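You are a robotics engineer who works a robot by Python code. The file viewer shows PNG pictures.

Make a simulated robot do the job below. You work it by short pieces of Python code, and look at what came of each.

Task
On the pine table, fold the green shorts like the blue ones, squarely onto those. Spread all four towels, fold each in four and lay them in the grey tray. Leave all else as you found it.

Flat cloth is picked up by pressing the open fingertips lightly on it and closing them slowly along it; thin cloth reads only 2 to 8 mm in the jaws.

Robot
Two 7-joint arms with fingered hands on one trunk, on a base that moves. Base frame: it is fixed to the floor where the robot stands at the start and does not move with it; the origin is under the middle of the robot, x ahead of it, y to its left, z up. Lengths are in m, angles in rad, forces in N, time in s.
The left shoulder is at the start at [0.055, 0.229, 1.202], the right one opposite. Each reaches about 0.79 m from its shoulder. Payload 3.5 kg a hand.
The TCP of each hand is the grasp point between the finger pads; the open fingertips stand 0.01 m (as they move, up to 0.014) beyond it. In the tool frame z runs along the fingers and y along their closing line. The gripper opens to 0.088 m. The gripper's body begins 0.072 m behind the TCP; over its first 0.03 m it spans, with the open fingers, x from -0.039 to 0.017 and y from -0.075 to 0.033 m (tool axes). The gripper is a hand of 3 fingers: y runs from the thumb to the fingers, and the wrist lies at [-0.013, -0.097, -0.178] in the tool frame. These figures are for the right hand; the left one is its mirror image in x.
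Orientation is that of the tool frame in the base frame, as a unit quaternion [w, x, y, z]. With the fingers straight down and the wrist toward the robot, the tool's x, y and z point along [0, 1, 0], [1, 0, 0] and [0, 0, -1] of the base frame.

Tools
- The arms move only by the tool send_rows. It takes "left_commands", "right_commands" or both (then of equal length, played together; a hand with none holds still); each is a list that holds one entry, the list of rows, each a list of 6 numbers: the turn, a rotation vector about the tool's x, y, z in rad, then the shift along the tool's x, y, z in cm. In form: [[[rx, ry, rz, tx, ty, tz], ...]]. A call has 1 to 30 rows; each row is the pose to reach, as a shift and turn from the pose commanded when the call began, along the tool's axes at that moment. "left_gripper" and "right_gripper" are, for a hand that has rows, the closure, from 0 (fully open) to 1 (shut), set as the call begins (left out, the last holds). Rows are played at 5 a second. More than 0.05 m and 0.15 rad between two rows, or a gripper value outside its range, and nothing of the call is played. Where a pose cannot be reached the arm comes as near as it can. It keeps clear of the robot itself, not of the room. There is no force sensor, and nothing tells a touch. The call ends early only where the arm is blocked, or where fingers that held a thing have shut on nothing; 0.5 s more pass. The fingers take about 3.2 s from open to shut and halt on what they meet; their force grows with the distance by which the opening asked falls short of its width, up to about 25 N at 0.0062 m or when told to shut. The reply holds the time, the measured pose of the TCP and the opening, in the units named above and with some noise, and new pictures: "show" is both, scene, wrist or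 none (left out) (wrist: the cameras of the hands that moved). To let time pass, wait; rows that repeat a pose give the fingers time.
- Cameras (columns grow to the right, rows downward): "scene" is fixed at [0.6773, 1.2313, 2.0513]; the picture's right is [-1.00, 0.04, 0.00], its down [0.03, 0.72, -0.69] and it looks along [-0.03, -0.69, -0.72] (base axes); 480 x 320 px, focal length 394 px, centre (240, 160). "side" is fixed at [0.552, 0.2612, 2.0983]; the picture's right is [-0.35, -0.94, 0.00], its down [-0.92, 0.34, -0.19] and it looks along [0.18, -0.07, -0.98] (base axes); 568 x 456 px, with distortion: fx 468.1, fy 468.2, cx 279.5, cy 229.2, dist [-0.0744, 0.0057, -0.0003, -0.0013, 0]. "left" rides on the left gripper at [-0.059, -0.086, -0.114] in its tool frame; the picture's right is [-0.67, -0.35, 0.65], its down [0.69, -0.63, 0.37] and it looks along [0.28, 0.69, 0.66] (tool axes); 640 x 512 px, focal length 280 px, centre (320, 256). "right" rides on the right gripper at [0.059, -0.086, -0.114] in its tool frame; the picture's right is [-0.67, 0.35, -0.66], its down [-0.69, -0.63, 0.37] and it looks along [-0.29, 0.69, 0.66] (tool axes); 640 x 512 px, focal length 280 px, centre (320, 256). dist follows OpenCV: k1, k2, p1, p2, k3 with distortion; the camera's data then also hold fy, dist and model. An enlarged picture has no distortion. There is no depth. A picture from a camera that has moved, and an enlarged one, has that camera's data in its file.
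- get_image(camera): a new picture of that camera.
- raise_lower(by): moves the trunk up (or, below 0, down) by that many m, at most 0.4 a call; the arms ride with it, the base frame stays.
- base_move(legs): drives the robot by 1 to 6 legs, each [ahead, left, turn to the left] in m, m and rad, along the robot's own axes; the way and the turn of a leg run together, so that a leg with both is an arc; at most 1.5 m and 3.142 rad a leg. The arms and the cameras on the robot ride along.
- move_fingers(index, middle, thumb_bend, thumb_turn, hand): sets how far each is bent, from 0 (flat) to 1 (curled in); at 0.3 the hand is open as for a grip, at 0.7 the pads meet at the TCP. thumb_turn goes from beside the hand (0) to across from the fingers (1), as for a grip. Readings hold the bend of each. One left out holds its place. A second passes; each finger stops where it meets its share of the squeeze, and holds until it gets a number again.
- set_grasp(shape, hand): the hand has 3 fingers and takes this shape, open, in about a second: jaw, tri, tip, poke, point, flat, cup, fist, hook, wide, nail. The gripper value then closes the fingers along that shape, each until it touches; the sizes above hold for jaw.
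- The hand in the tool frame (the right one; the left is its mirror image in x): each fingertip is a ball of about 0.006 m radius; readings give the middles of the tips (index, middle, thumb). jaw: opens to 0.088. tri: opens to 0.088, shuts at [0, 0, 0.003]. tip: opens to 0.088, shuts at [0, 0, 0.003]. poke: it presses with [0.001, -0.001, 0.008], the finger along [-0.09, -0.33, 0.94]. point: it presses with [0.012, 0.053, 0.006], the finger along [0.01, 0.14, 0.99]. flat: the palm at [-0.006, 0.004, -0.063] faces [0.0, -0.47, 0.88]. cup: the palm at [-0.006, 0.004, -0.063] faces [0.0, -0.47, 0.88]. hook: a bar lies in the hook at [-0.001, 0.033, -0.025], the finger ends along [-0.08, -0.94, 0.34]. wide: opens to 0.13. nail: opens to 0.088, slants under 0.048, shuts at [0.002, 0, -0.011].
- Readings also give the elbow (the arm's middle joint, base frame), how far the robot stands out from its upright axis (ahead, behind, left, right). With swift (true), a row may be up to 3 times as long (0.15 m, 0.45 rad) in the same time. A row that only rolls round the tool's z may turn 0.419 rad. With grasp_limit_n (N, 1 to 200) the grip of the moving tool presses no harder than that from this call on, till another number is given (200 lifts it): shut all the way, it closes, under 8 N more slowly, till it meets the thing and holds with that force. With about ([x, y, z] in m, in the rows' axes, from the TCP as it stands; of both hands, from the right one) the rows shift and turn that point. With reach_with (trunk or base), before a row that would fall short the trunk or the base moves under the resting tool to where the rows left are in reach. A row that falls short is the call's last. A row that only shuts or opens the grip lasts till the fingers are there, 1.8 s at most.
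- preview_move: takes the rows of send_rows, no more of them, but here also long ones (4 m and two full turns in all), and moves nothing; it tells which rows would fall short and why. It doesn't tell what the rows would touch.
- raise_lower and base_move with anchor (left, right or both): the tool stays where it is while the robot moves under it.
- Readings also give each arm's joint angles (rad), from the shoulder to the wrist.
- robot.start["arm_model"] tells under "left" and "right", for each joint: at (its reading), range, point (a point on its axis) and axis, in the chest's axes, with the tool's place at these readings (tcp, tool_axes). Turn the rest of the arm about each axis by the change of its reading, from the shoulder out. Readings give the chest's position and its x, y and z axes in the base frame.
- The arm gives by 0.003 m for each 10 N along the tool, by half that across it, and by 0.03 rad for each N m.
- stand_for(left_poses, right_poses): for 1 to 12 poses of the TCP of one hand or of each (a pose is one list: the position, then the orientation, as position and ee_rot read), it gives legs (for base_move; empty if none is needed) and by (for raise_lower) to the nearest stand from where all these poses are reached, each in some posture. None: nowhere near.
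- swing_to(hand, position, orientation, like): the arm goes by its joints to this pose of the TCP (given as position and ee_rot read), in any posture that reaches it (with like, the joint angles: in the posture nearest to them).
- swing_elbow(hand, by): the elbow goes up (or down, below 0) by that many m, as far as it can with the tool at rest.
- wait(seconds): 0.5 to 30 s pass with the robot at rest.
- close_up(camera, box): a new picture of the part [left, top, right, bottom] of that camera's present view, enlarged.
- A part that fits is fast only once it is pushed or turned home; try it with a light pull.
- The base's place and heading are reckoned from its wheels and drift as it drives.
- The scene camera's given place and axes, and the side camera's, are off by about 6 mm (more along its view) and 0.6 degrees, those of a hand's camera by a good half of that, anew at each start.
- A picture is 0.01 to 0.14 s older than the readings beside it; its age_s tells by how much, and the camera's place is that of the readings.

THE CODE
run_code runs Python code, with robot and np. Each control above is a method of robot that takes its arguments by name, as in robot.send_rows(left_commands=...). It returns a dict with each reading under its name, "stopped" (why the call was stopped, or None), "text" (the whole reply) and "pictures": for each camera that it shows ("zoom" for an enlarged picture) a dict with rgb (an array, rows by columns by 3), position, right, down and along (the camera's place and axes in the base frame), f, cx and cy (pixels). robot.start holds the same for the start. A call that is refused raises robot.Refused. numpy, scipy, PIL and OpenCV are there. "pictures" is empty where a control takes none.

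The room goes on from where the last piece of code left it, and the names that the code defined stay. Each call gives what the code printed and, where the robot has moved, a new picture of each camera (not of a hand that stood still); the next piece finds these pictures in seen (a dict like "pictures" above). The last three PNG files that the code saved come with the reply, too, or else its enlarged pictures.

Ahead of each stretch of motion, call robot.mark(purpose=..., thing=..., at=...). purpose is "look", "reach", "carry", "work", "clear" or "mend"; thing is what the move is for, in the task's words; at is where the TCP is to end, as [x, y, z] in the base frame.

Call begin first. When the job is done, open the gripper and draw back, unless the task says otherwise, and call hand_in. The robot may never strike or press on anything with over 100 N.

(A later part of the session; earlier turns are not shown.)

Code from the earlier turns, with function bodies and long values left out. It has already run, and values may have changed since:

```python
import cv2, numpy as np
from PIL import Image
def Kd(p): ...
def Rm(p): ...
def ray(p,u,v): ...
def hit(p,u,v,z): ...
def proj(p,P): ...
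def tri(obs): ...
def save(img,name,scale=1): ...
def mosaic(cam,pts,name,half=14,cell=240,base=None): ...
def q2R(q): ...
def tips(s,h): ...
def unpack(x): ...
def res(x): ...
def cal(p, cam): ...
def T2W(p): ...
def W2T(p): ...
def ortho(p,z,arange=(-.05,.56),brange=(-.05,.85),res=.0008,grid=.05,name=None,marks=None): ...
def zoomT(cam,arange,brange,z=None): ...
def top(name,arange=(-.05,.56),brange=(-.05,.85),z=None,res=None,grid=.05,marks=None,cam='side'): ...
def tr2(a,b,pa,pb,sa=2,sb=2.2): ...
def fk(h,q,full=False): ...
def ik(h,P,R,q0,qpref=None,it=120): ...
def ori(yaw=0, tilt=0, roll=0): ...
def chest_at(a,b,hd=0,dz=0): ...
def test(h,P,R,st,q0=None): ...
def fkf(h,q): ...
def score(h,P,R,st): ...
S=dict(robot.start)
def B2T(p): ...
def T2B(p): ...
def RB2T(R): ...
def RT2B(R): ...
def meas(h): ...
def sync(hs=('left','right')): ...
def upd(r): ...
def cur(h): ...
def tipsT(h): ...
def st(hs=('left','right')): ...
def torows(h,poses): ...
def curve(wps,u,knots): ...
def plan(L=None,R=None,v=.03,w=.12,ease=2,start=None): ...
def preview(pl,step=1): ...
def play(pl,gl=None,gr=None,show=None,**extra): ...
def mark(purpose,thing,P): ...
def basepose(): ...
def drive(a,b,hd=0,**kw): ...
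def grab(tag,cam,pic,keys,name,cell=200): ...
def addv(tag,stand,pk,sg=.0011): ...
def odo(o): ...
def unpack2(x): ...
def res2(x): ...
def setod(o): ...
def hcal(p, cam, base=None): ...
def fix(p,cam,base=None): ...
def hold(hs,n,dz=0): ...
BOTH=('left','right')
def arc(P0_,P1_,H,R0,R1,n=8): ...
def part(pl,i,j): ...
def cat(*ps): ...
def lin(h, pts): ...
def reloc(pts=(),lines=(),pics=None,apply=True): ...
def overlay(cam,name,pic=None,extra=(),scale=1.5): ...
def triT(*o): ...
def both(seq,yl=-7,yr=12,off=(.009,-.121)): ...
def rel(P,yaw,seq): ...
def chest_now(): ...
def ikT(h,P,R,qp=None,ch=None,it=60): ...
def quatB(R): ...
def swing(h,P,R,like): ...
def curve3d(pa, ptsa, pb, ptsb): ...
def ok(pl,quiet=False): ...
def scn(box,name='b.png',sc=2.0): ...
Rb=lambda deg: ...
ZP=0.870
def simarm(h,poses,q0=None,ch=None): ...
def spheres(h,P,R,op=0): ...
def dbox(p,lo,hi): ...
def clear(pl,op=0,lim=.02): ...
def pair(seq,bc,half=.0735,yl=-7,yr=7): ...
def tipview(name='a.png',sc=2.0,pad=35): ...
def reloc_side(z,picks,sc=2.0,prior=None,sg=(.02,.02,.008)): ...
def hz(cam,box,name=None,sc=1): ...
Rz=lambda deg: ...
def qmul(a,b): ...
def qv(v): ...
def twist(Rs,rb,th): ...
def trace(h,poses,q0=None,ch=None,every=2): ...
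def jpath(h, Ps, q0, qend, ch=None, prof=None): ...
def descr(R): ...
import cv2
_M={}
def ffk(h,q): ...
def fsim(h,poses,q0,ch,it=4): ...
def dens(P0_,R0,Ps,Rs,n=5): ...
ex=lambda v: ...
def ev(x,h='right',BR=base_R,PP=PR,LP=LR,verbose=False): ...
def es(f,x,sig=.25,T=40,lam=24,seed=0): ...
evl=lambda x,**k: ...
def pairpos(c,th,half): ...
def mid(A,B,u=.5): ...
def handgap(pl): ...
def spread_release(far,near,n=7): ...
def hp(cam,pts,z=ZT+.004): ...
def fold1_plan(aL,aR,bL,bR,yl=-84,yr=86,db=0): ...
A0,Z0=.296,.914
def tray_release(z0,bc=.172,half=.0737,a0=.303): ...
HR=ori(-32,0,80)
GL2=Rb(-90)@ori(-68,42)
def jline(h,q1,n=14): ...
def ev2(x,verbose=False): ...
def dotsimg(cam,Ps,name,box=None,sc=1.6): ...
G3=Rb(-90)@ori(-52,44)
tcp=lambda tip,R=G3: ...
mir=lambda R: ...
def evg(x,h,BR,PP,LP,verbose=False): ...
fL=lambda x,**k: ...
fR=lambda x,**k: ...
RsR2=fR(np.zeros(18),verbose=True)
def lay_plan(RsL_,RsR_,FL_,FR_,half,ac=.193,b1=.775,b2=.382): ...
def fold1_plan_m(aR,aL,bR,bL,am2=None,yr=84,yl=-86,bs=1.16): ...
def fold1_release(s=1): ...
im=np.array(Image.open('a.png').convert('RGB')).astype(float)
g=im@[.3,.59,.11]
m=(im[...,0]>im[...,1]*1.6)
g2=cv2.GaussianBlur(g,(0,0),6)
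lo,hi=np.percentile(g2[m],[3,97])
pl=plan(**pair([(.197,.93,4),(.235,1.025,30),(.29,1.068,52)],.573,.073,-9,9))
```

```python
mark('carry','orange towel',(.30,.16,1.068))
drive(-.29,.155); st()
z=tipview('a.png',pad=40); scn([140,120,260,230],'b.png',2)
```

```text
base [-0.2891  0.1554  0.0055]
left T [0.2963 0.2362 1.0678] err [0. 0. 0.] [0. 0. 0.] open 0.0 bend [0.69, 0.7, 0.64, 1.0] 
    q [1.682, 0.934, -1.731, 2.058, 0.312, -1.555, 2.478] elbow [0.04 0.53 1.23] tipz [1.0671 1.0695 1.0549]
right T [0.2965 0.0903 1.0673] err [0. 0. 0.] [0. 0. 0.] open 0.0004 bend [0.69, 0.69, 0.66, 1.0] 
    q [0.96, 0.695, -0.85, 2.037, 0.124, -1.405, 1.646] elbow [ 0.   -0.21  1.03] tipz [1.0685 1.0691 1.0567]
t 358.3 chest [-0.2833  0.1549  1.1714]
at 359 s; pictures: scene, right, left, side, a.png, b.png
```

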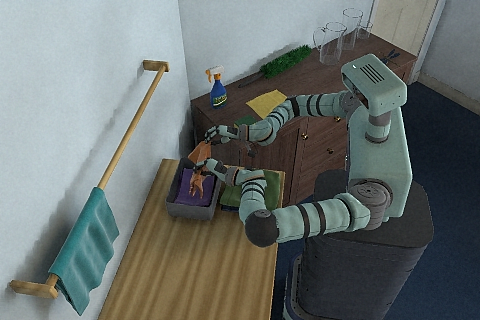

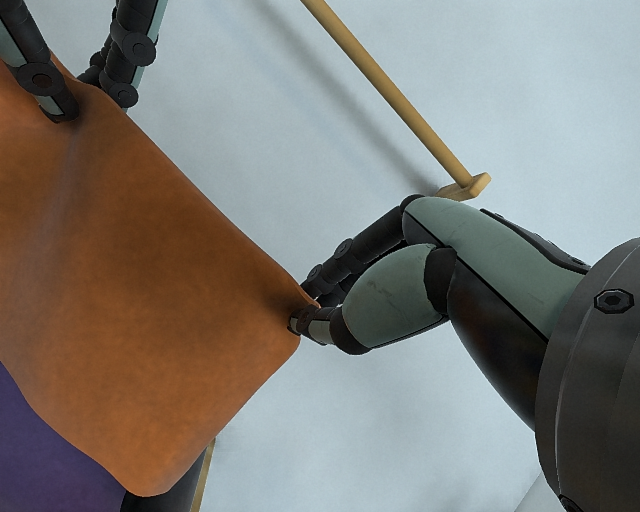

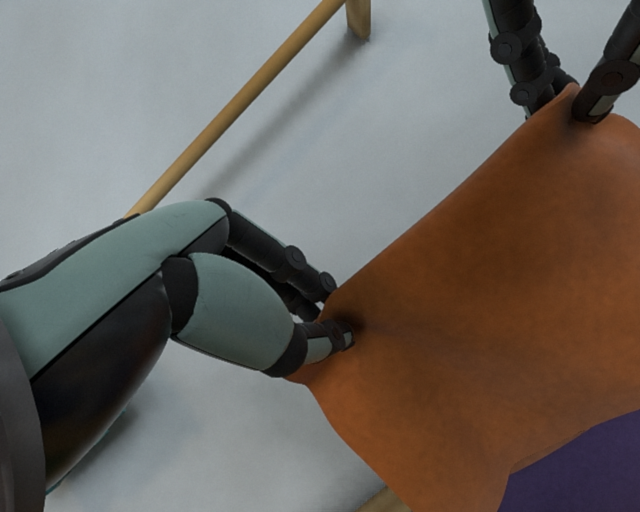

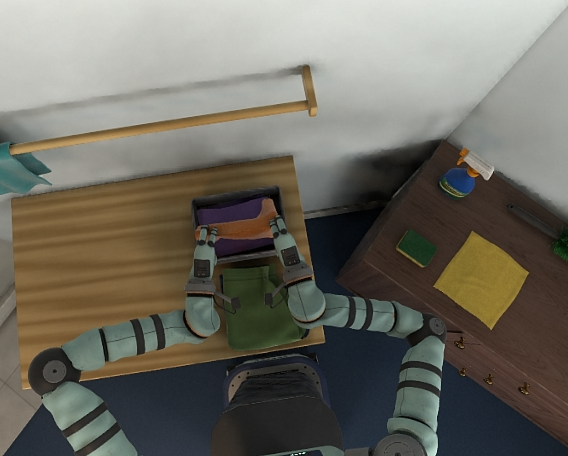

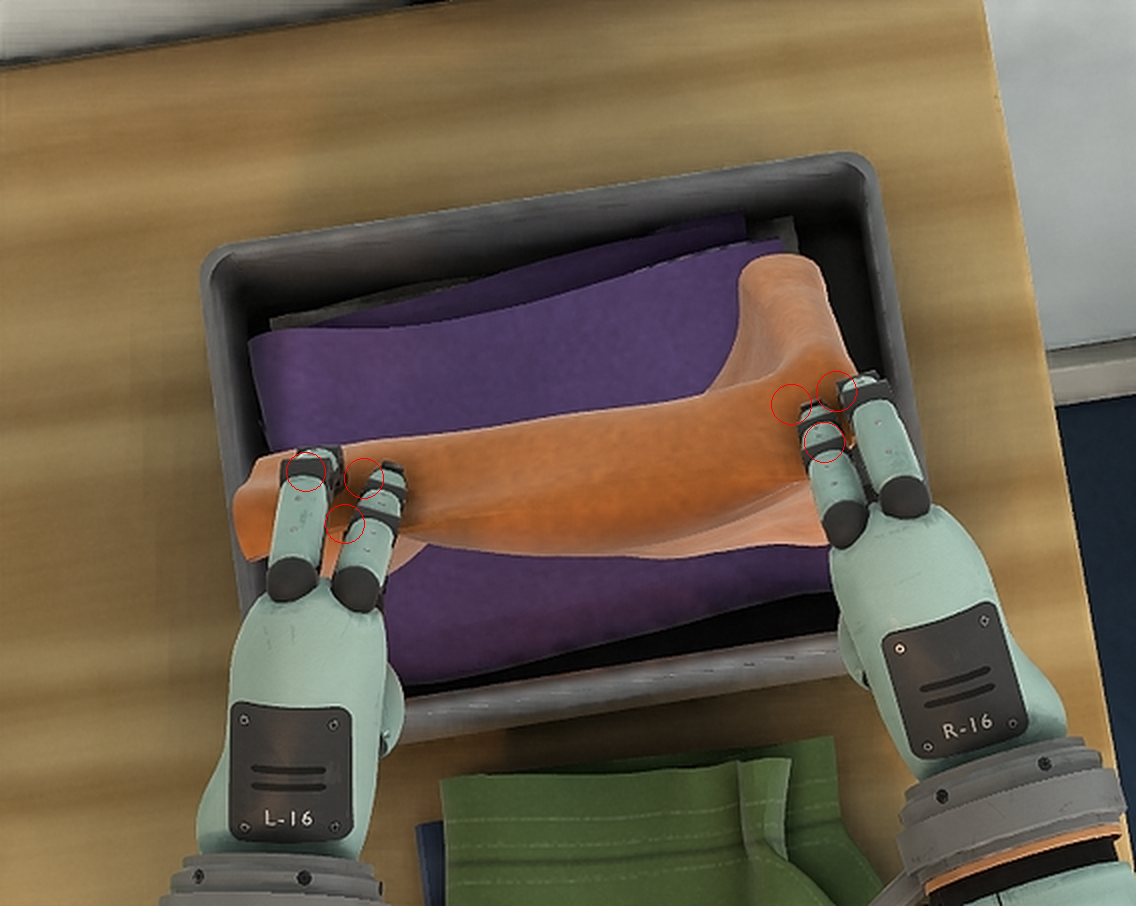

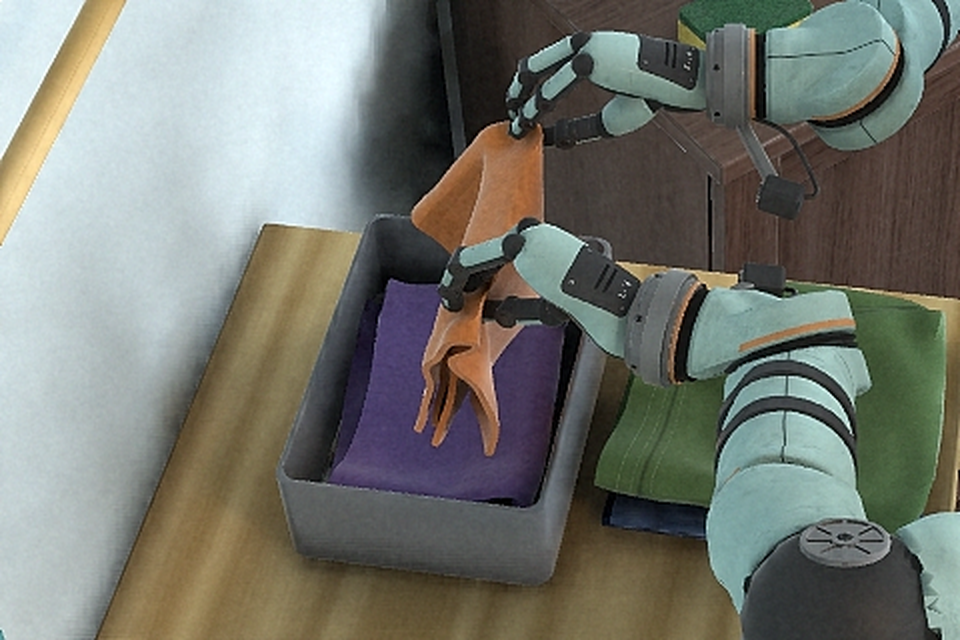

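```python
reloc_side(z,{('left',1):(321,468),('left',0):(386,481),('right',0):(813,415),('right',1):(857,393)})
BC=.1595
pl=plan(**pair([(.38,1.076,58),(.43,1.078,62),(.459,1.066,62),(.46,1.014,56),(.43,.999,50)],BC,.073,-9,9))
simarm('right',pl['right']); simarm('left',pl['left']); print(handgap(pl)); clear(pl)
assert ok(pl)
mark('carry','orange towel',(.43,BC,.999))
r=play(pl); st(); z=tipview('a.png',pad=40); scn([130,130,250,240],'b.png',2)
```

```text
odo [ 0.0008 -0.0151 -0.0255] -> [ 0.0002 -0.0191 -0.0322] [ 1.2  1.2 -0.6 -0.3 -0.4 -1.6 -0.2  0.7 -0.  -0.2 -0.8]
right sim q [ 1.14  0.54 -0.99  1.31 -0.15 -0.86  1.74] elbow [ 0.04 -0.16  1.05] min elbow z 1.03 limit margin 0.53 err 0.0
left sim q [ 1.63  0.65 -1.85  1.33  0.05 -1.04  2.53] elbow [0.07 0.46 1.18] min elbow z 1.17 limit margin 0.36 err 0.0
0.03
left {}
right {}
left T [0.4296 0.2318 0.9996] err [-0.4 -0.7  0.6] [ 0.002 -0.001  0.002] open 0.0 bend [0.69, 0.7, 0.65, 1.0] 
    q [1.63, 0.654, -1.843, 1.351, 0.063, -1.059, 2.522] elbow [0.07 0.46 1.19] tipz [0.9987 1.0007 0.9869]
right T [0.4294 0.0866 1.0004] err [-0.6  0.1  1.4] [-0.001 -0.001 -0.   ] open 0.0 bend [0.69, 0.7, 0.66, 1.0] 
    q [1.129, 0.553, -0.983, 1.339, -0.138, -0.873, 1.733] elbow [ 0.03 -0.17  1.05] tipz [1.0008 1.002  0.9899]
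t 362.5 chest [-0.2846  0.1543  1.172 ]
at 363 s; pictures: scene, right, left, side, a.png, b.png
```

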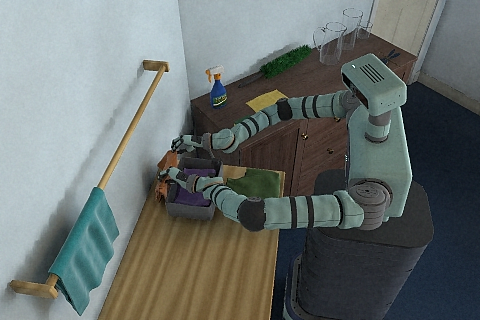

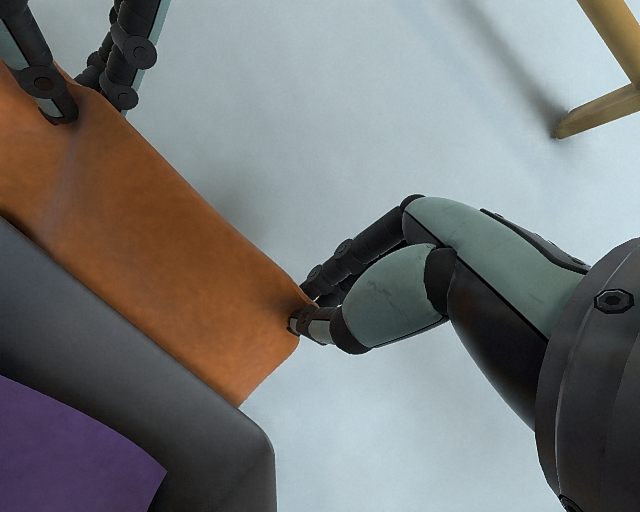

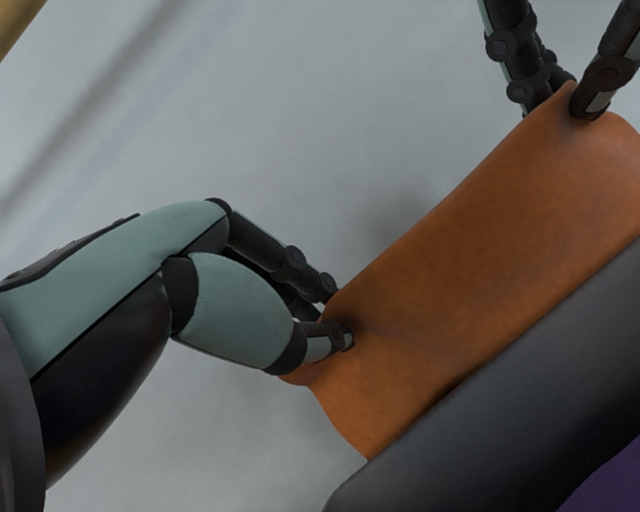

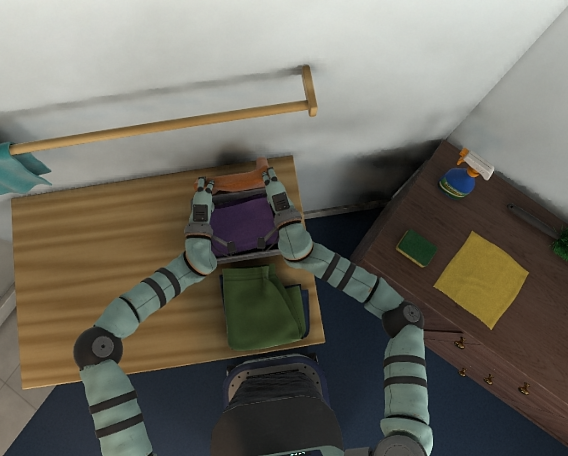

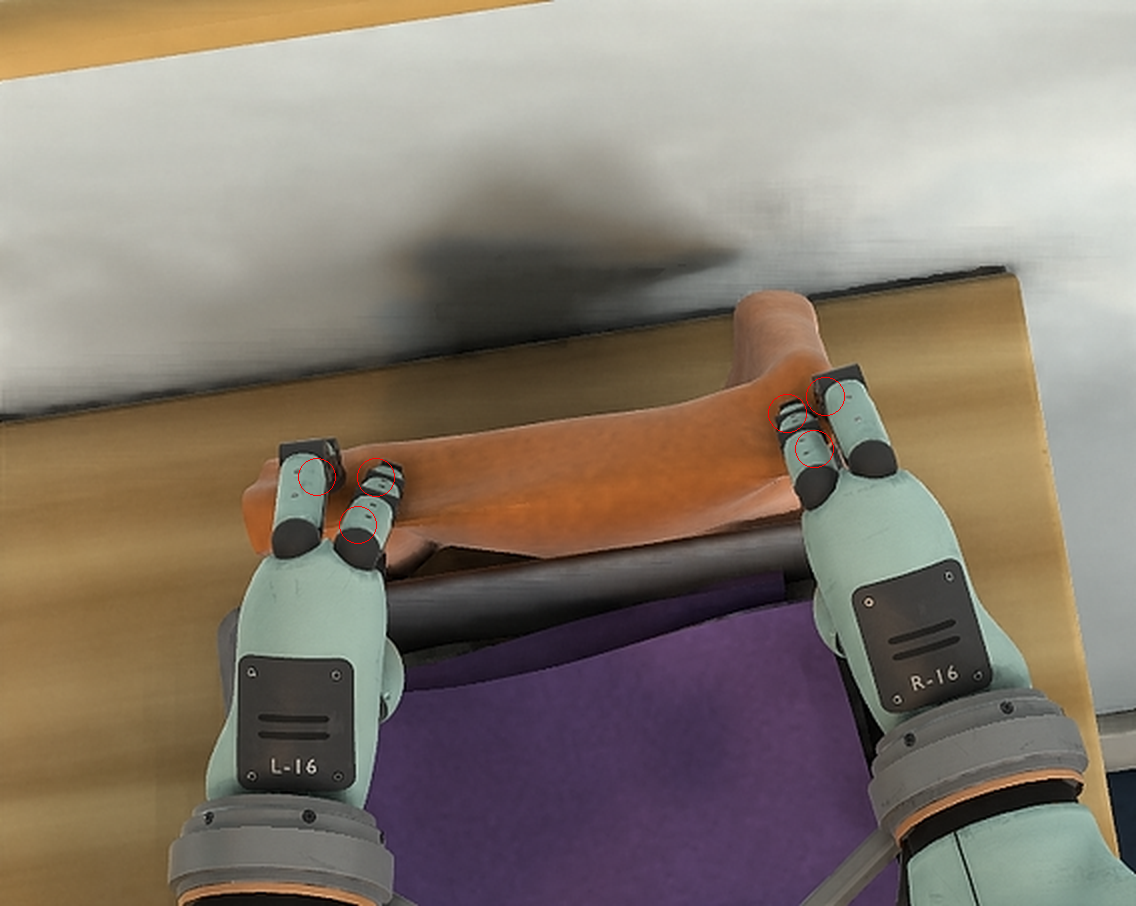

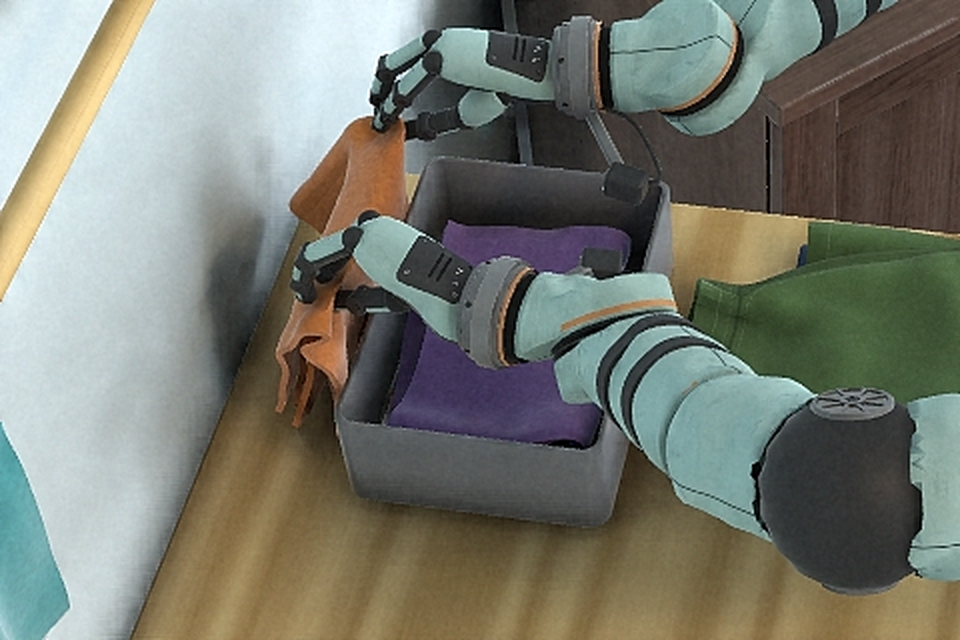

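```python
zs=scn([130,130,250,240],'b.png',2)
X,e=triT((hcal(seen['right'],'right'),166,470),(zs,450/2,222/2)); print(X,e)
A0,Z0=.295,max(.931,X[2]+.027); print(Z0); assert Z0<.945
pl=plan(**pair([(.39,.99,42),(.343,.973,24),(.311,.953,5),(A0,Z0,-8)],BC,.073,-10,10),v=.022)
simarm('right',pl['right']); simarm('left',pl['left']); print(handgap(pl)); clear(pl)
assert ok(pl)
mark('carry','orange towel',(A0,BC,Z0))
r=play(pl); st(); top('a.png',(.2,.47),(.0,.34),z=.915); scn([150,140,250,230],'b.png',2)
```

```text
[0.3926 0.0924 0.9191] [0.0002, 0.0002]
0.9460909242277039
Traceback (most recent call last):
  File "code136", line 3, in <module>
    A0,Z0=.295,max(.931,X[2]+.027); print(Z0); assert Z0<.945
                                                      ^^^^^^^
AssertionError
at 363 s; pictures: b.png
```

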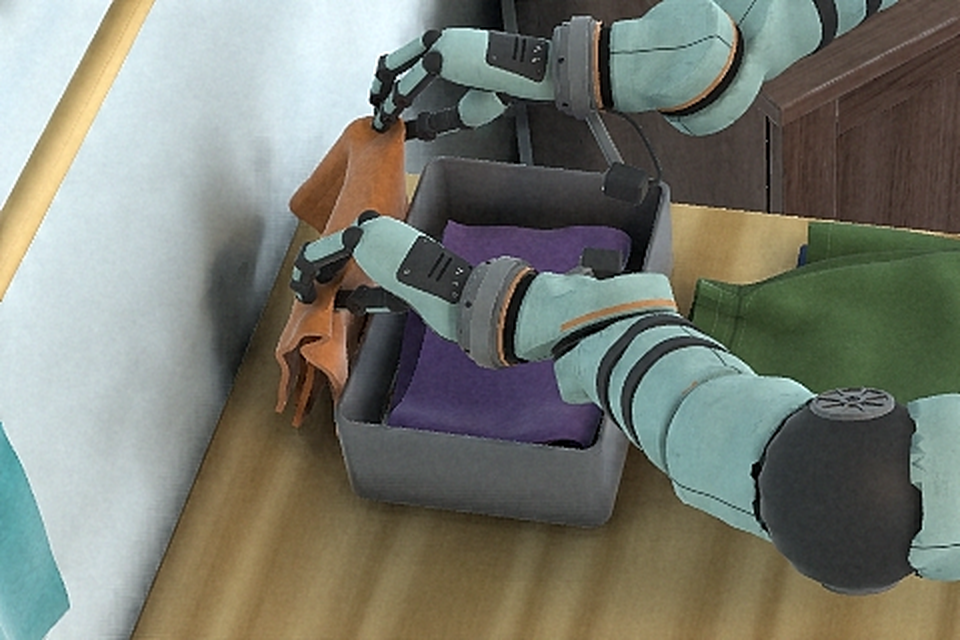

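```python
A0,Z0=.295,.939
pl=plan(**pair([(.39,.991,42),(.343,.977,24),(.311,.959,5),(A0,Z0,-8)],BC,.073,-10,10),v=.022)
simarm('right',pl['right']); simarm('left',pl['left']); print(handgap(pl)); clear(pl)
assert ok(pl)
mark('carry','orange towel',(A0,BC,Z0))
r=play(pl); st(); top('a.png',(.2,.47),(.0,.34),z=.925); scn([150,140,250,230],'b.png',2)
```

```text
right sim q [ 1.3   0.61 -1.02  1.44  1.39 -1.6   1.35] elbow [ 0.05 -0.17  1.11] min elbow z 1.05 limit margin 0.86 err 0.0
left sim q [ 2.01  0.63 -2.16  1.46  1.76 -0.7   1.32] elbow [0.06 0.42 1.29] min elbow z 1.19 limit margin 0.39 err 0.0
0.01
left {'nearwall': (0.018, 10, 1)}
right {'nearwall': (0.018, 10, 1), 'rwall': (0.015, 10, 5)}
left T [0.2948 0.2325 0.9389] err [-0.2  0.  -0.1] [-0.002 -0.003  0.002] open 0.0 bend [0.7, 0.71, 0.7, 1.0] 
    q [2.016, 0.644, -2.145, 1.482, 1.74, -0.712, 1.351] elbow [0.05 0.43 1.29] tipz [0.936  0.9343 0.9374]
right T [0.2944 0.0872 0.9401] err [-0.6  0.7  1.1] [ 0.004 -0.    -0.   ] open 0.0 bend [0.7, 0.71, 0.66, 1.0] 
    q [1.307, 0.628, -1.014, 1.471, 1.396, -1.604, 1.365] elbow [ 0.05 -0.17  1.11] tipz [0.936  0.936  0.9386]
t 366.3 chest [-0.2842  0.1543  1.1706]
at 366 s; pictures: scene, right, left, side, a.png, b.png
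```

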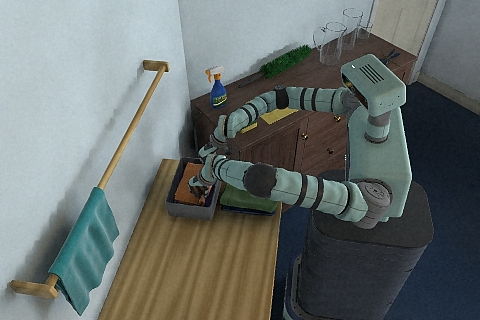

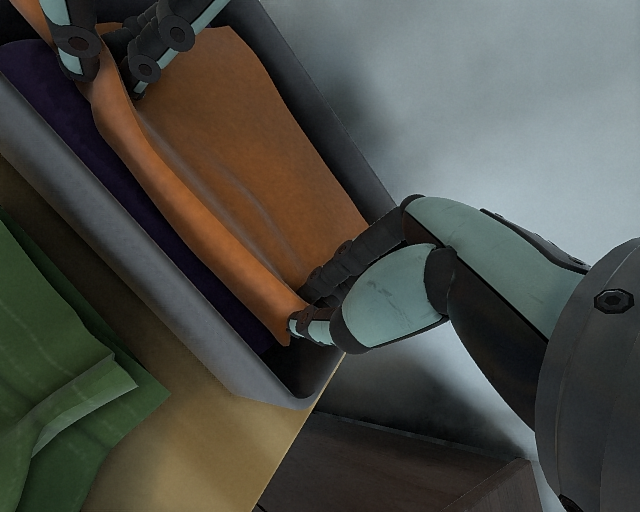

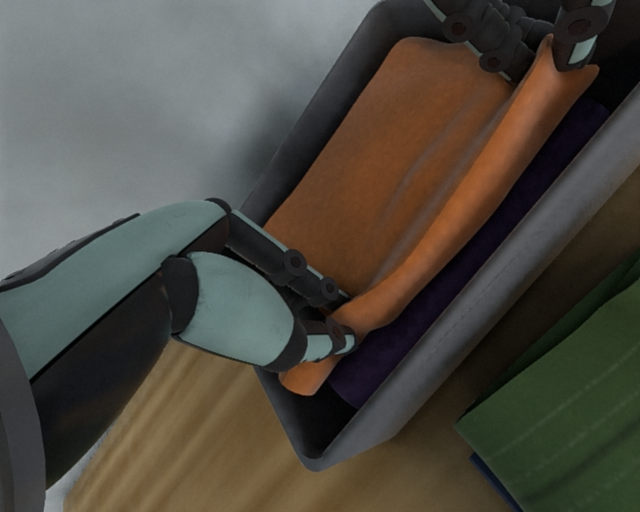

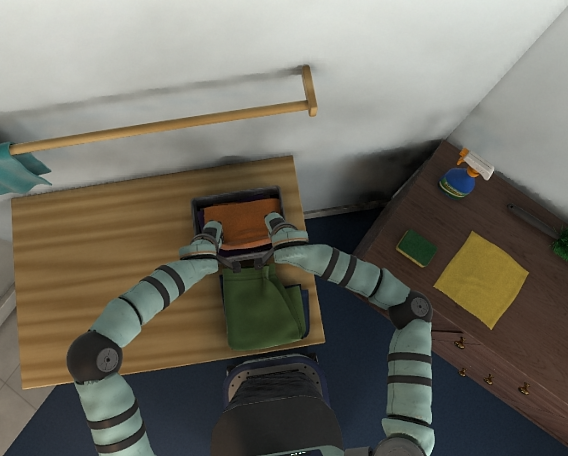

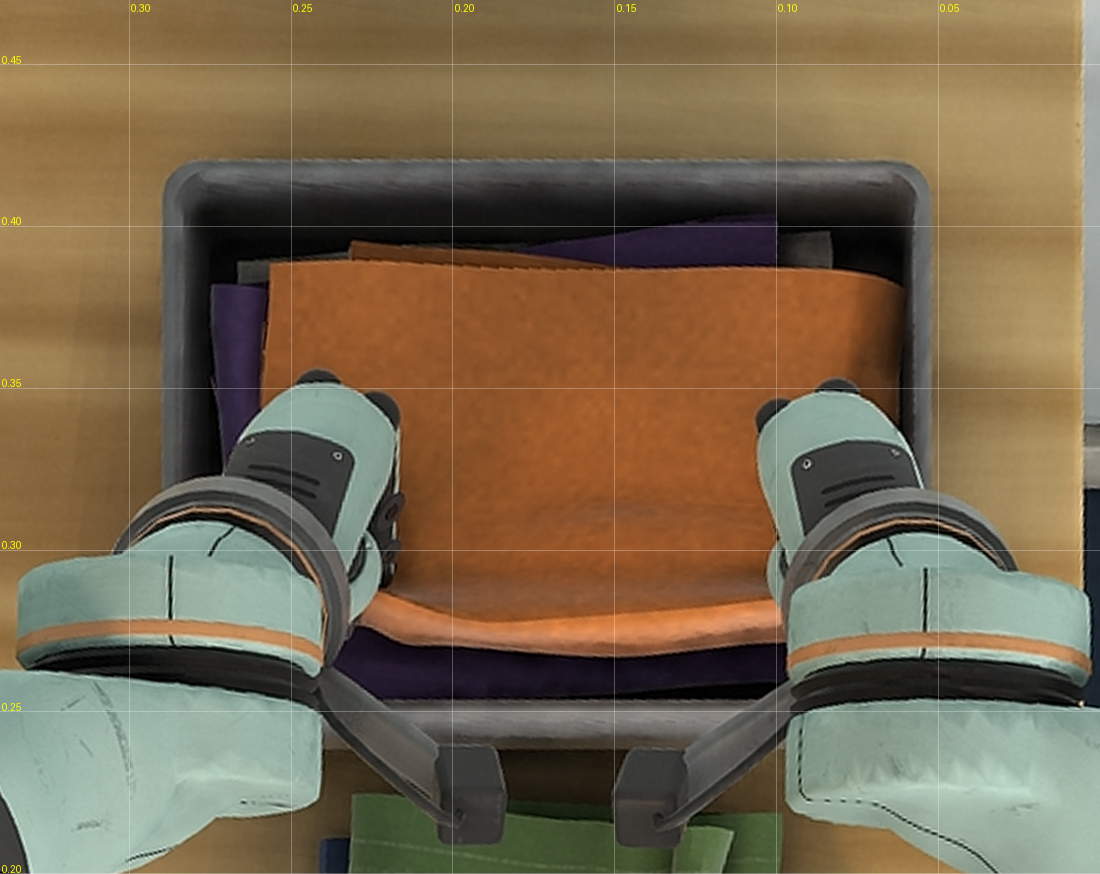

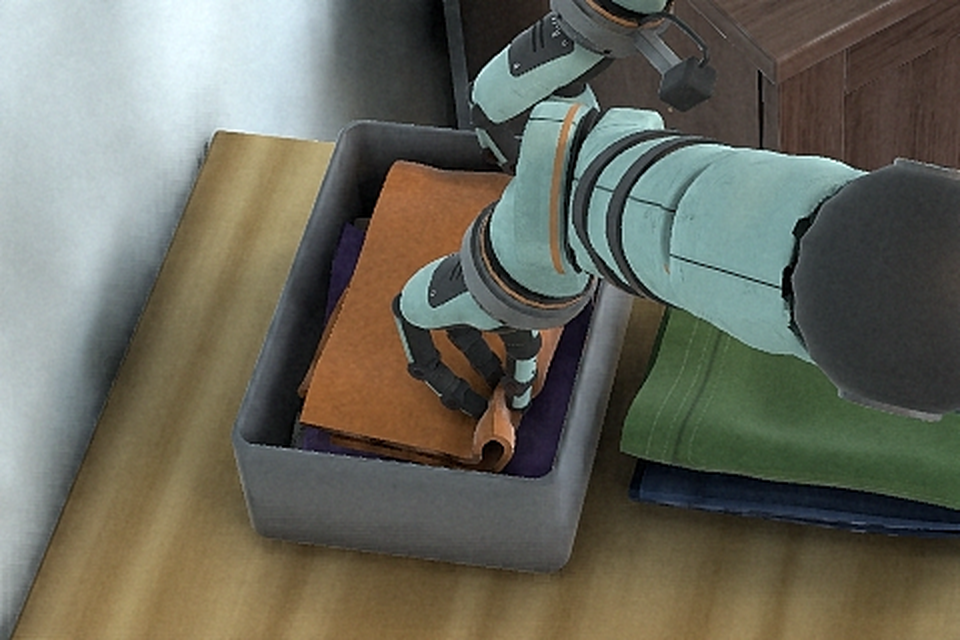

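```python
def tray_release(z0,bc,half,a0,yl=-10,yr=10):
    seq=[(a0,z0+.001,-8),(a0,z0+.003,-8),(a0-.001,z0+.006,-9),(a0-.002,z0+.010,-9),(a0-.003,z0+.015,-8),(a0-.004,z0+.022,-7),(a0-.004,z0+.034,-5),(a0-.004,z0+.052,-2),(a0-.006,z0+.075,1)]
    d=pair(seq,bc,half,yl,yr); return {'left':[(np.array(p),r_) for p,r_ in d['L']],'right':[(np.array(p),r_) for p,r_ in d['R']]}
pl=tray_release(Z0,BC,.073,A0); s0={h:pl[h][-1] for h in BOTH}
p2=plan(L=[((.275,.27,1.06),ori(-14,14))],R=[((.275,.065,1.06),ori(4,14))],start=s0,ease=1)
pl=cat(pl,p2); clear(pl,op=.017); print(handgap(pl))
assert ok(pl)
mark('clear','orange towel',(.275,.17,1.06))
r=play(pl,gl=.55,gr=.55); st(); top('a.png',(.2,.47),(.0,.34),z=.935); scn([150,140,250,230],'b.png',2)
```

```text
left {'nearwall': (0.008, 2, 0)}
right {'nearwall': (0.008, 2, 0), 'rwall': (0.017, 0, 7)}
0.009
left T [0.2742 0.2704 1.0605] err [-0.8  0.4  0.5] [ 0.002 -0.     0.   ] open 0.0385 bend [0.52, 0.52, 0.54, 1.0] 
    q [2.241, 1.002, -2.155, 1.948, 1.065, -0.735, 1.857] elbow [-0.01  0.51  1.36] tipz [1.0634 1.0624 1.0511]
right T [0.2737 0.0662 1.0609] err [-1.3  1.2  0.9] [ 0.002  0.003 -0.   ] open 0.0401 bend [0.52, 0.52, 0.51, 1.0] 
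    q [1.365, 0.838, -0.955, 1.916, 1.243, -1.775, 1.754] elbow [ 0.04 -0.22  1.15] tipz [1.0639 1.0639 1.053 ]
t 369.9 chest [-0.2854  0.1546  1.1712]
at 370 s; pictures: scene, right, left, side, a.png, b.png
```

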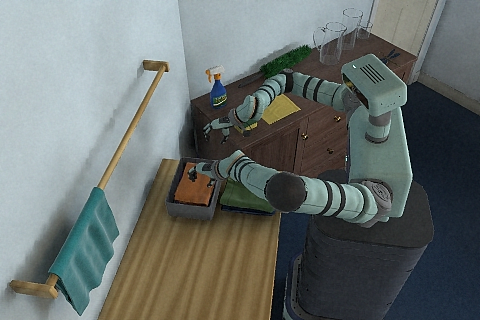

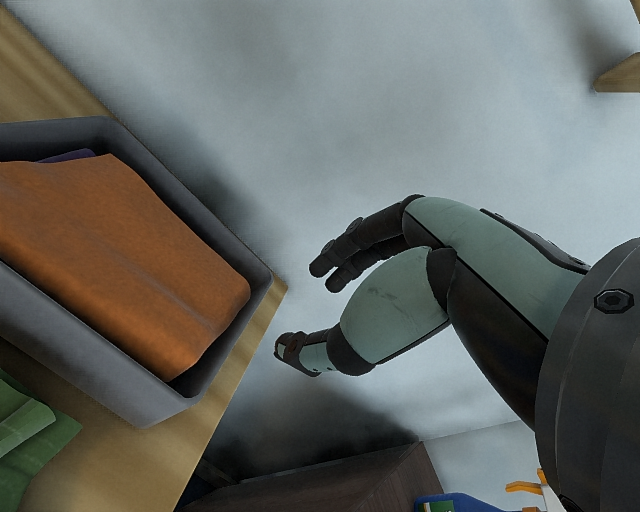

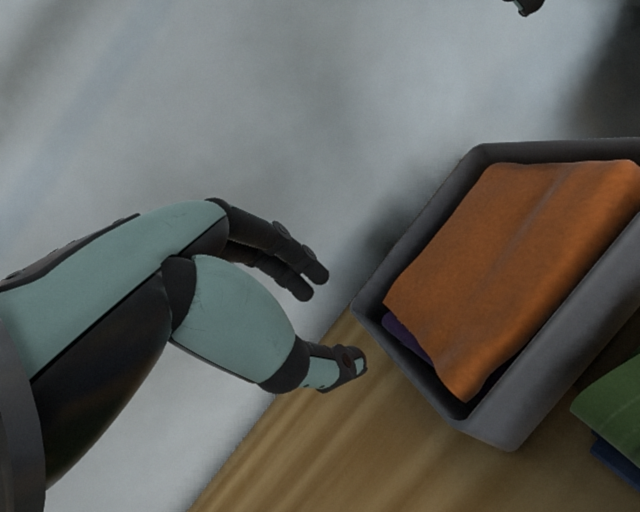

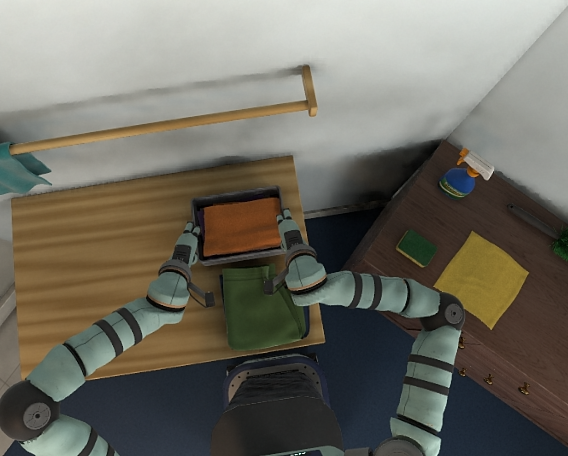

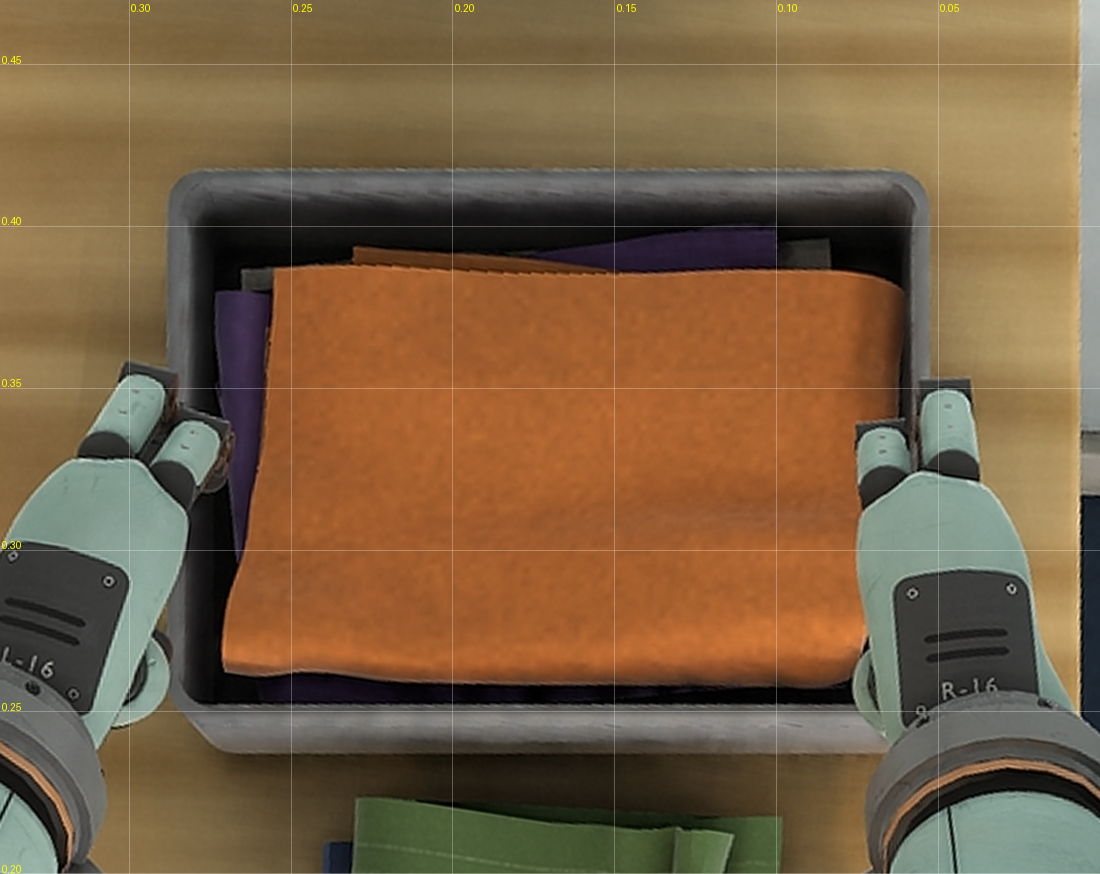

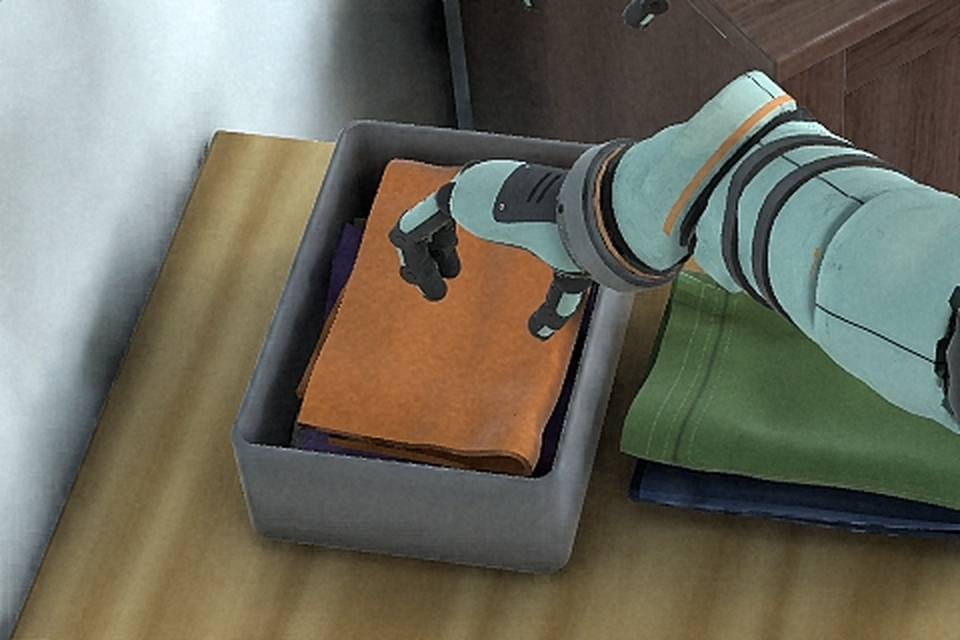

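```python
def camray(h,P,R,u,v):
    s=1 if h=='right' else -1
    o=np.array(P)+R@np.array([.059*s,-.086,-.114])
    if h=='right': rt,dn,al=np.array([-.67,.35,-.66]),np.array([-.69,-.63,.37]),np.array([-.29,.69,.66])
    else: rt,dn,al=np.array([-.67,-.35,.65]),np.array([.69,-.63,.37]),np.array([.28,.69,.66])
    d=R@(al+rt*(u-320)/280+dn*(v-256)/280); return o,d/np.linalg.norm(d)
def meet(*rs):
    A=sum(np.eye(3)-np.outer(d,d) for o,d in rs); b=sum((np.eye(3)-np.outer(d,d))@o for o,d in rs); X=np.linalg.solve(A,b)
    return np.round(X,3),[round(float(np.linalg.norm(np.cross(X-o,d))),3) for o,d in rs]
print('mantel corner',meet(camray('right',(.1022,.4977,1.3735),RsR2[2],201,238),camray('right',(.2995,.504,.8874),ori(84,23),562,78)))
zs=scn([30,220,130,320],'a.png',2.2)
STT=(-.245,.647); b0=basepose(); dB=np.array([STT[0]-b0[0],STT[1]-b0[1],0]); chT=chest_at(*STT)
gR=np.array([.439,.569,1.154]); pre=gR-.06*HR[:,2]
s0={h:(cur(h)[0]+dB,cur(h)[1]) for h in BOTH}
preL=np.array([.385,.80,1.135])
pl=plan(R=[((s0['right'][0]+pre)/2+[-.012,-.017,.015],mid(s0['right'][1],HR)),(pre,HR)],L=[((s0['left'][0]+preL)/2+[-.02,.012,0],mid(s0['left'][1],G3)),(preL,G3)],w=.135,start=s0)
trace('right',pl['right'],ch=chT,every=4); trace('left',pl['left'],ch=chT,every=3)
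```

```text
mantel corner (array([0.504, 0.97 , 1.296]), [0.0, 0.0])
0 [0.322 0.556 1.063] [ 1.35  0.85 -0.94  1.92  1.23 -1.75  1.75] el [0.09 0.27 1.15] wr [0.19 0.53 1.21] 0.0
4 [0.334 0.534 1.098] [ 1.24  0.96 -0.78  1.95  1.19 -1.52  1.81] el [0.06 0.23 1.14] wr [0.19 0.47 1.23] 0.0
8 [0.352 0.522 1.127] [ 1.12  0.99 -0.63  1.93  1.11 -1.3   1.93] el [0.04 0.22 1.12] wr [0.2  0.44 1.23] 0.0
12 [0.377 0.52  1.149] [ 1.01  0.91 -0.51  1.88  0.95 -1.11  2.1 ] el [0.04 0.22 1.09] wr [0.21 0.42 1.21] 0.0
16 [0.405 0.519 1.163] [ 0.94  0.77 -0.4   1.79  0.75 -0.97  2.26] el [0.04 0.25 1.05] wr [0.23 0.42 1.19] 0.0
17 [0.408 0.519 1.164] [ 0.94  0.75 -0.39  1.78  0.73 -0.95  2.27] el [0.04 0.25 1.05] wr [0.23 0.42 1.18] 0.0
0 [0.321 0.765 1.062] [ 2.22  1.02 -2.14  1.97  0.99 -0.76  1.9 ] el [0.04 1.01 1.35] wr [0.19 0.81 1.21] 0.0
3 [0.323 0.778 1.074] [ 2.05  1.16 -2.03  2.12  0.44 -0.94  2.08] el [0.03 1.06 1.32] wr [0.16 0.84 1.17] 0.0
6 [0.328 0.789 1.088] [ 1.84  1.25 -1.96  2.15 -0.14 -1.04  2.2 ] el [0.03 1.09 1.27] wr [0.15 0.87 1.13] 0.0
9 [0.336 0.795 1.102] [ 1.67  1.25 -1.93  2.03 -0.71 -1.14  2.38] el [0.03 1.1  1.24] wr [0.17 0.9  1.08] 0.0
12 [0.352 0.798 1.116] [ 1.57  1.16 -1.9   1.75 -1.14 -1.34  2.63] el [0.04 1.09 1.21] wr [0.22 0.93 1.04] 0.0
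15 [0.376 0.8   1.13 ] [ 1.49  0.99 -1.83  1.3  -1.39 -1.65  2.92] el [0.07 1.06 1.18] wr [0.29 0.95 1.03] 0.0
17 [0.385 0.8   1.135] [ 1.45  0.91 -1.76  1.1  -1.47 -1.77  2.97] el [0.08 1.04 1.16] wr [0.32 0.96 1.03] 0.016
at 370 s; pictures: a.png
```

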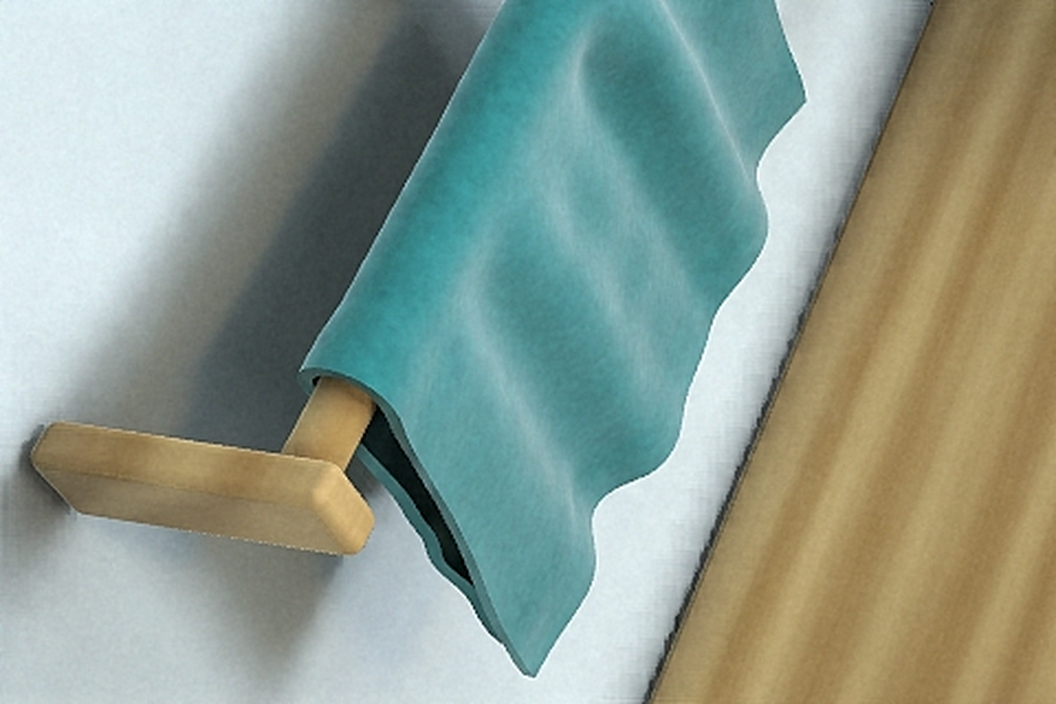

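```python
zd=cal(robot.close_up(camera='side',box=[0,250,100,456])['pictures']['zoom'],'side'); save(zd['rgb'],'a.png',2)
# mantel shelf front edge: rays of the t=317 picture cut at the shelf height, and of the t=341 one
def cutz(r,z): o,d=r; return np.round(o+d*(z-o[2])/d[2],3)
for u,v in [(201,238),(140,252),(100,262),(40,278),(140,238)]: print('317',cutz(camray('right',(.1022,.4977,1.3735),RsR2[2],u,v),1.296))
for u,v in [(562,78),(520,42),(480,5)]: print('341',cutz(camray('right',(.2995,.504,.8874),ori(84,23),u,v),1.296))
for u,v in [(228,100),(195,55),(165,5),(345,225),(410,175)]: print('341 floor',cutz(camray('right',(.2995,.504,.8874),ori(84,23),u,v),0))
for u,v in [(291,125),(350,78),(232,150)]: print('247 floor',cutz(camray('right',(.094,.5671,.925),ori(86),u,v),0))
```

```text
317 [0.505 0.97  1.296]
317 [0.415 1.077 1.296]
317 [0.357 1.132 1.296]
317 [0.274 1.197 1.296]
317 [0.539 1.236 1.296]
341 [0.504 0.971 1.296]
341 [0.424 1.038 1.296]
341 [0.333 1.106 1.296]
341 floor [-0.509  4.668 -0.   ]
341 floor [-1.23   5.097 -0.   ]
341 floor [-2.191  6.012  0.   ]
341 floor [1.95  4.627 0.   ]
341 floor [ -5.342 -13.134   0.   ]
247 floor [-0.038  2.269  0.   ]
247 floor [0.035 3.803 0.   ]
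247 floor [-0.148  1.67   0.   ]
at 370 s; pictures: a.png
```

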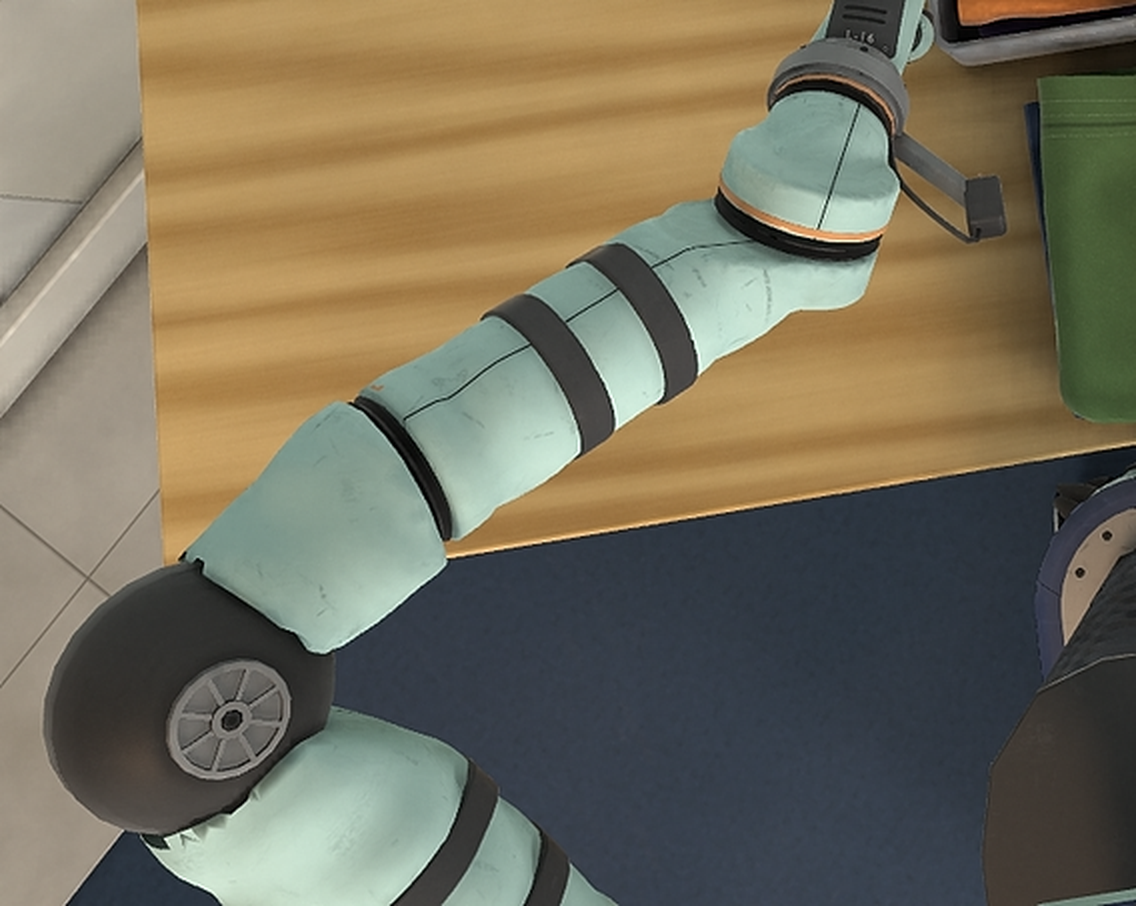

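```python
P0l,R0l=s0['left']; gL=np.array([.428,.762,1.155]); preL=gL-.085*GL2[:,2]
mantel=lambda P: ((.971+.79*(.504-P[...,0]))-P[...,1])*.785
def ev3(x,verbose=False,seedR=None):
    R1=ex(x[:3])@mid(R0l,G3,.33); R2=ex(x[3:6])@mid(R0l,G3,.67); R3=ex(.4*x[6:9])@G3
    P1=P0l+(preL-P0l)*.33+[-.015,.005,0]; P2=P0l+(preL-P0l)*.67+[-.015,.008,0]
    a=dens(P0l,R0l,[P1,P2,preL,gL],[R1,R2,R3,G3],6); Q,E,EL=fsim('left',a,S['left_joint angles'],chT)
    lo,hi=_M['left'][7].T; mg=np.minimum(Q-lo,hi-Q); mg[:,3]+=.15
    Rs=[R0l,R1,R2,R3,G3]; rot=sum(np.linalg.norm(cv2.Rodrigues(B@A.T)[0])**2 for A,B in zip(Rs,Rs[1:])); dq=(np.diff(Q,axis=0)**2).sum()
    c=30*(np.maximum(0,.35-mg.min(0))**2).sum()+300*E.max()+.5*rot+.5*dq+3*max(0,1-Q[-1,5])**2
    if verbose:
        for i in range(2,len(Q),3): print(np.round(a[i][0],3),np.round(Q[i],2),np.round(EL[i],2),descr(a[i][1]))
        print('cost',c,'rot',sum(np.linalg.norm(cv2.Rodrigues(B@A.T)[0]) for A,B in zip(Rs,Rs[1:])),'direct',np.linalg.norm(cv2.Rodrigues(G3@R0l.T)[0]),np.round(mg.min(0),2),mantel(EL).min()); return [P1,P2,preL],[R1,R2,R3],Q[-1]
    return c
res_=[es(ev3,np.zeros(9),sig=.45,T=12,seed=k) for k in range(3)]; print([round(c,2) for c,_ in res_])
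Pw,Rw,qG=ev3(min(res_,key=lambda t:t[0])[1],True)
```

```text
[np.float64(1.28), np.float64(1.28), np.float64(1.28)]
[0.321 0.774 1.072] [ 2.15  1.17 -2.11  1.96  0.75 -0.42  1.63] [0.02 1.05 1.33] ('z', array([ 0.31, -0.17, -0.93]), 'y', array([ 0.8 , -0.49,  0.36]))
[0.32  0.785 1.084] [ 2.06  1.28 -2.06  1.88  0.48  0.    1.38] [0.01 1.08 1.31] ('z', array([ 0.35, -0.3 , -0.89]), 'y', array([ 0.57, -0.68,  0.46]))
[0.328 0.795 1.097] [ 1.73  1.36 -1.7   1.82  0.29  0.21  1.11] [0.   1.11 1.26] ('z', array([ 0.47, -0.41, -0.78]), 'y', array([ 0.32, -0.74,  0.59]))
[0.335 0.806 1.109] [ 1.5   1.35 -1.46  1.69  0.18  0.53  0.79] [0.   1.12 1.22] ('z', array([ 0.54, -0.53, -0.65]), 'y', array([ 0.04, -0.75,  0.66]))
[0.35  0.81  1.122] [ 1.24  1.27 -1.18  1.59  0.22  0.7   0.35] [0.01 1.12 1.18] ('z', array([ 0.68, -0.61, -0.41]), 'y', array([-0.2 , -0.69,  0.7 ]))
[0.365 0.815 1.134] [ 1.13  1.14 -1.03  1.41  0.13  0.98 -0.  ] [0.02 1.11 1.13] ('z', array([ 0.73, -0.68, -0.13]), 'y', array([-0.45, -0.61,  0.66]))
[0.396 0.788 1.144] [ 1.1   0.9  -0.91  1.2   0.07  1.11 -0.33] [0.05 1.06 1.09] ('z', array([ 0.76, -0.63,  0.15]), 'y', array([-0.59, -0.58,  0.57]))
[0.428 0.762 1.155] [ 1.19  0.63 -0.85  0.8  -0.09  1.44 -0.68] [0.09 0.99 1.08] ('z', array([ 0.72, -0.55,  0.43]), 'y', array([-0.69, -0.57,  0.44]))
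cost 1.282673536456715 rot 2.5028619378590617 direct 2.112100535087239 [0.76 1.03 0.43 0.69 1.91 1.42 1.21] 0.18817691364320707
at 370 s; pictures: none, as the robot has not moved
```

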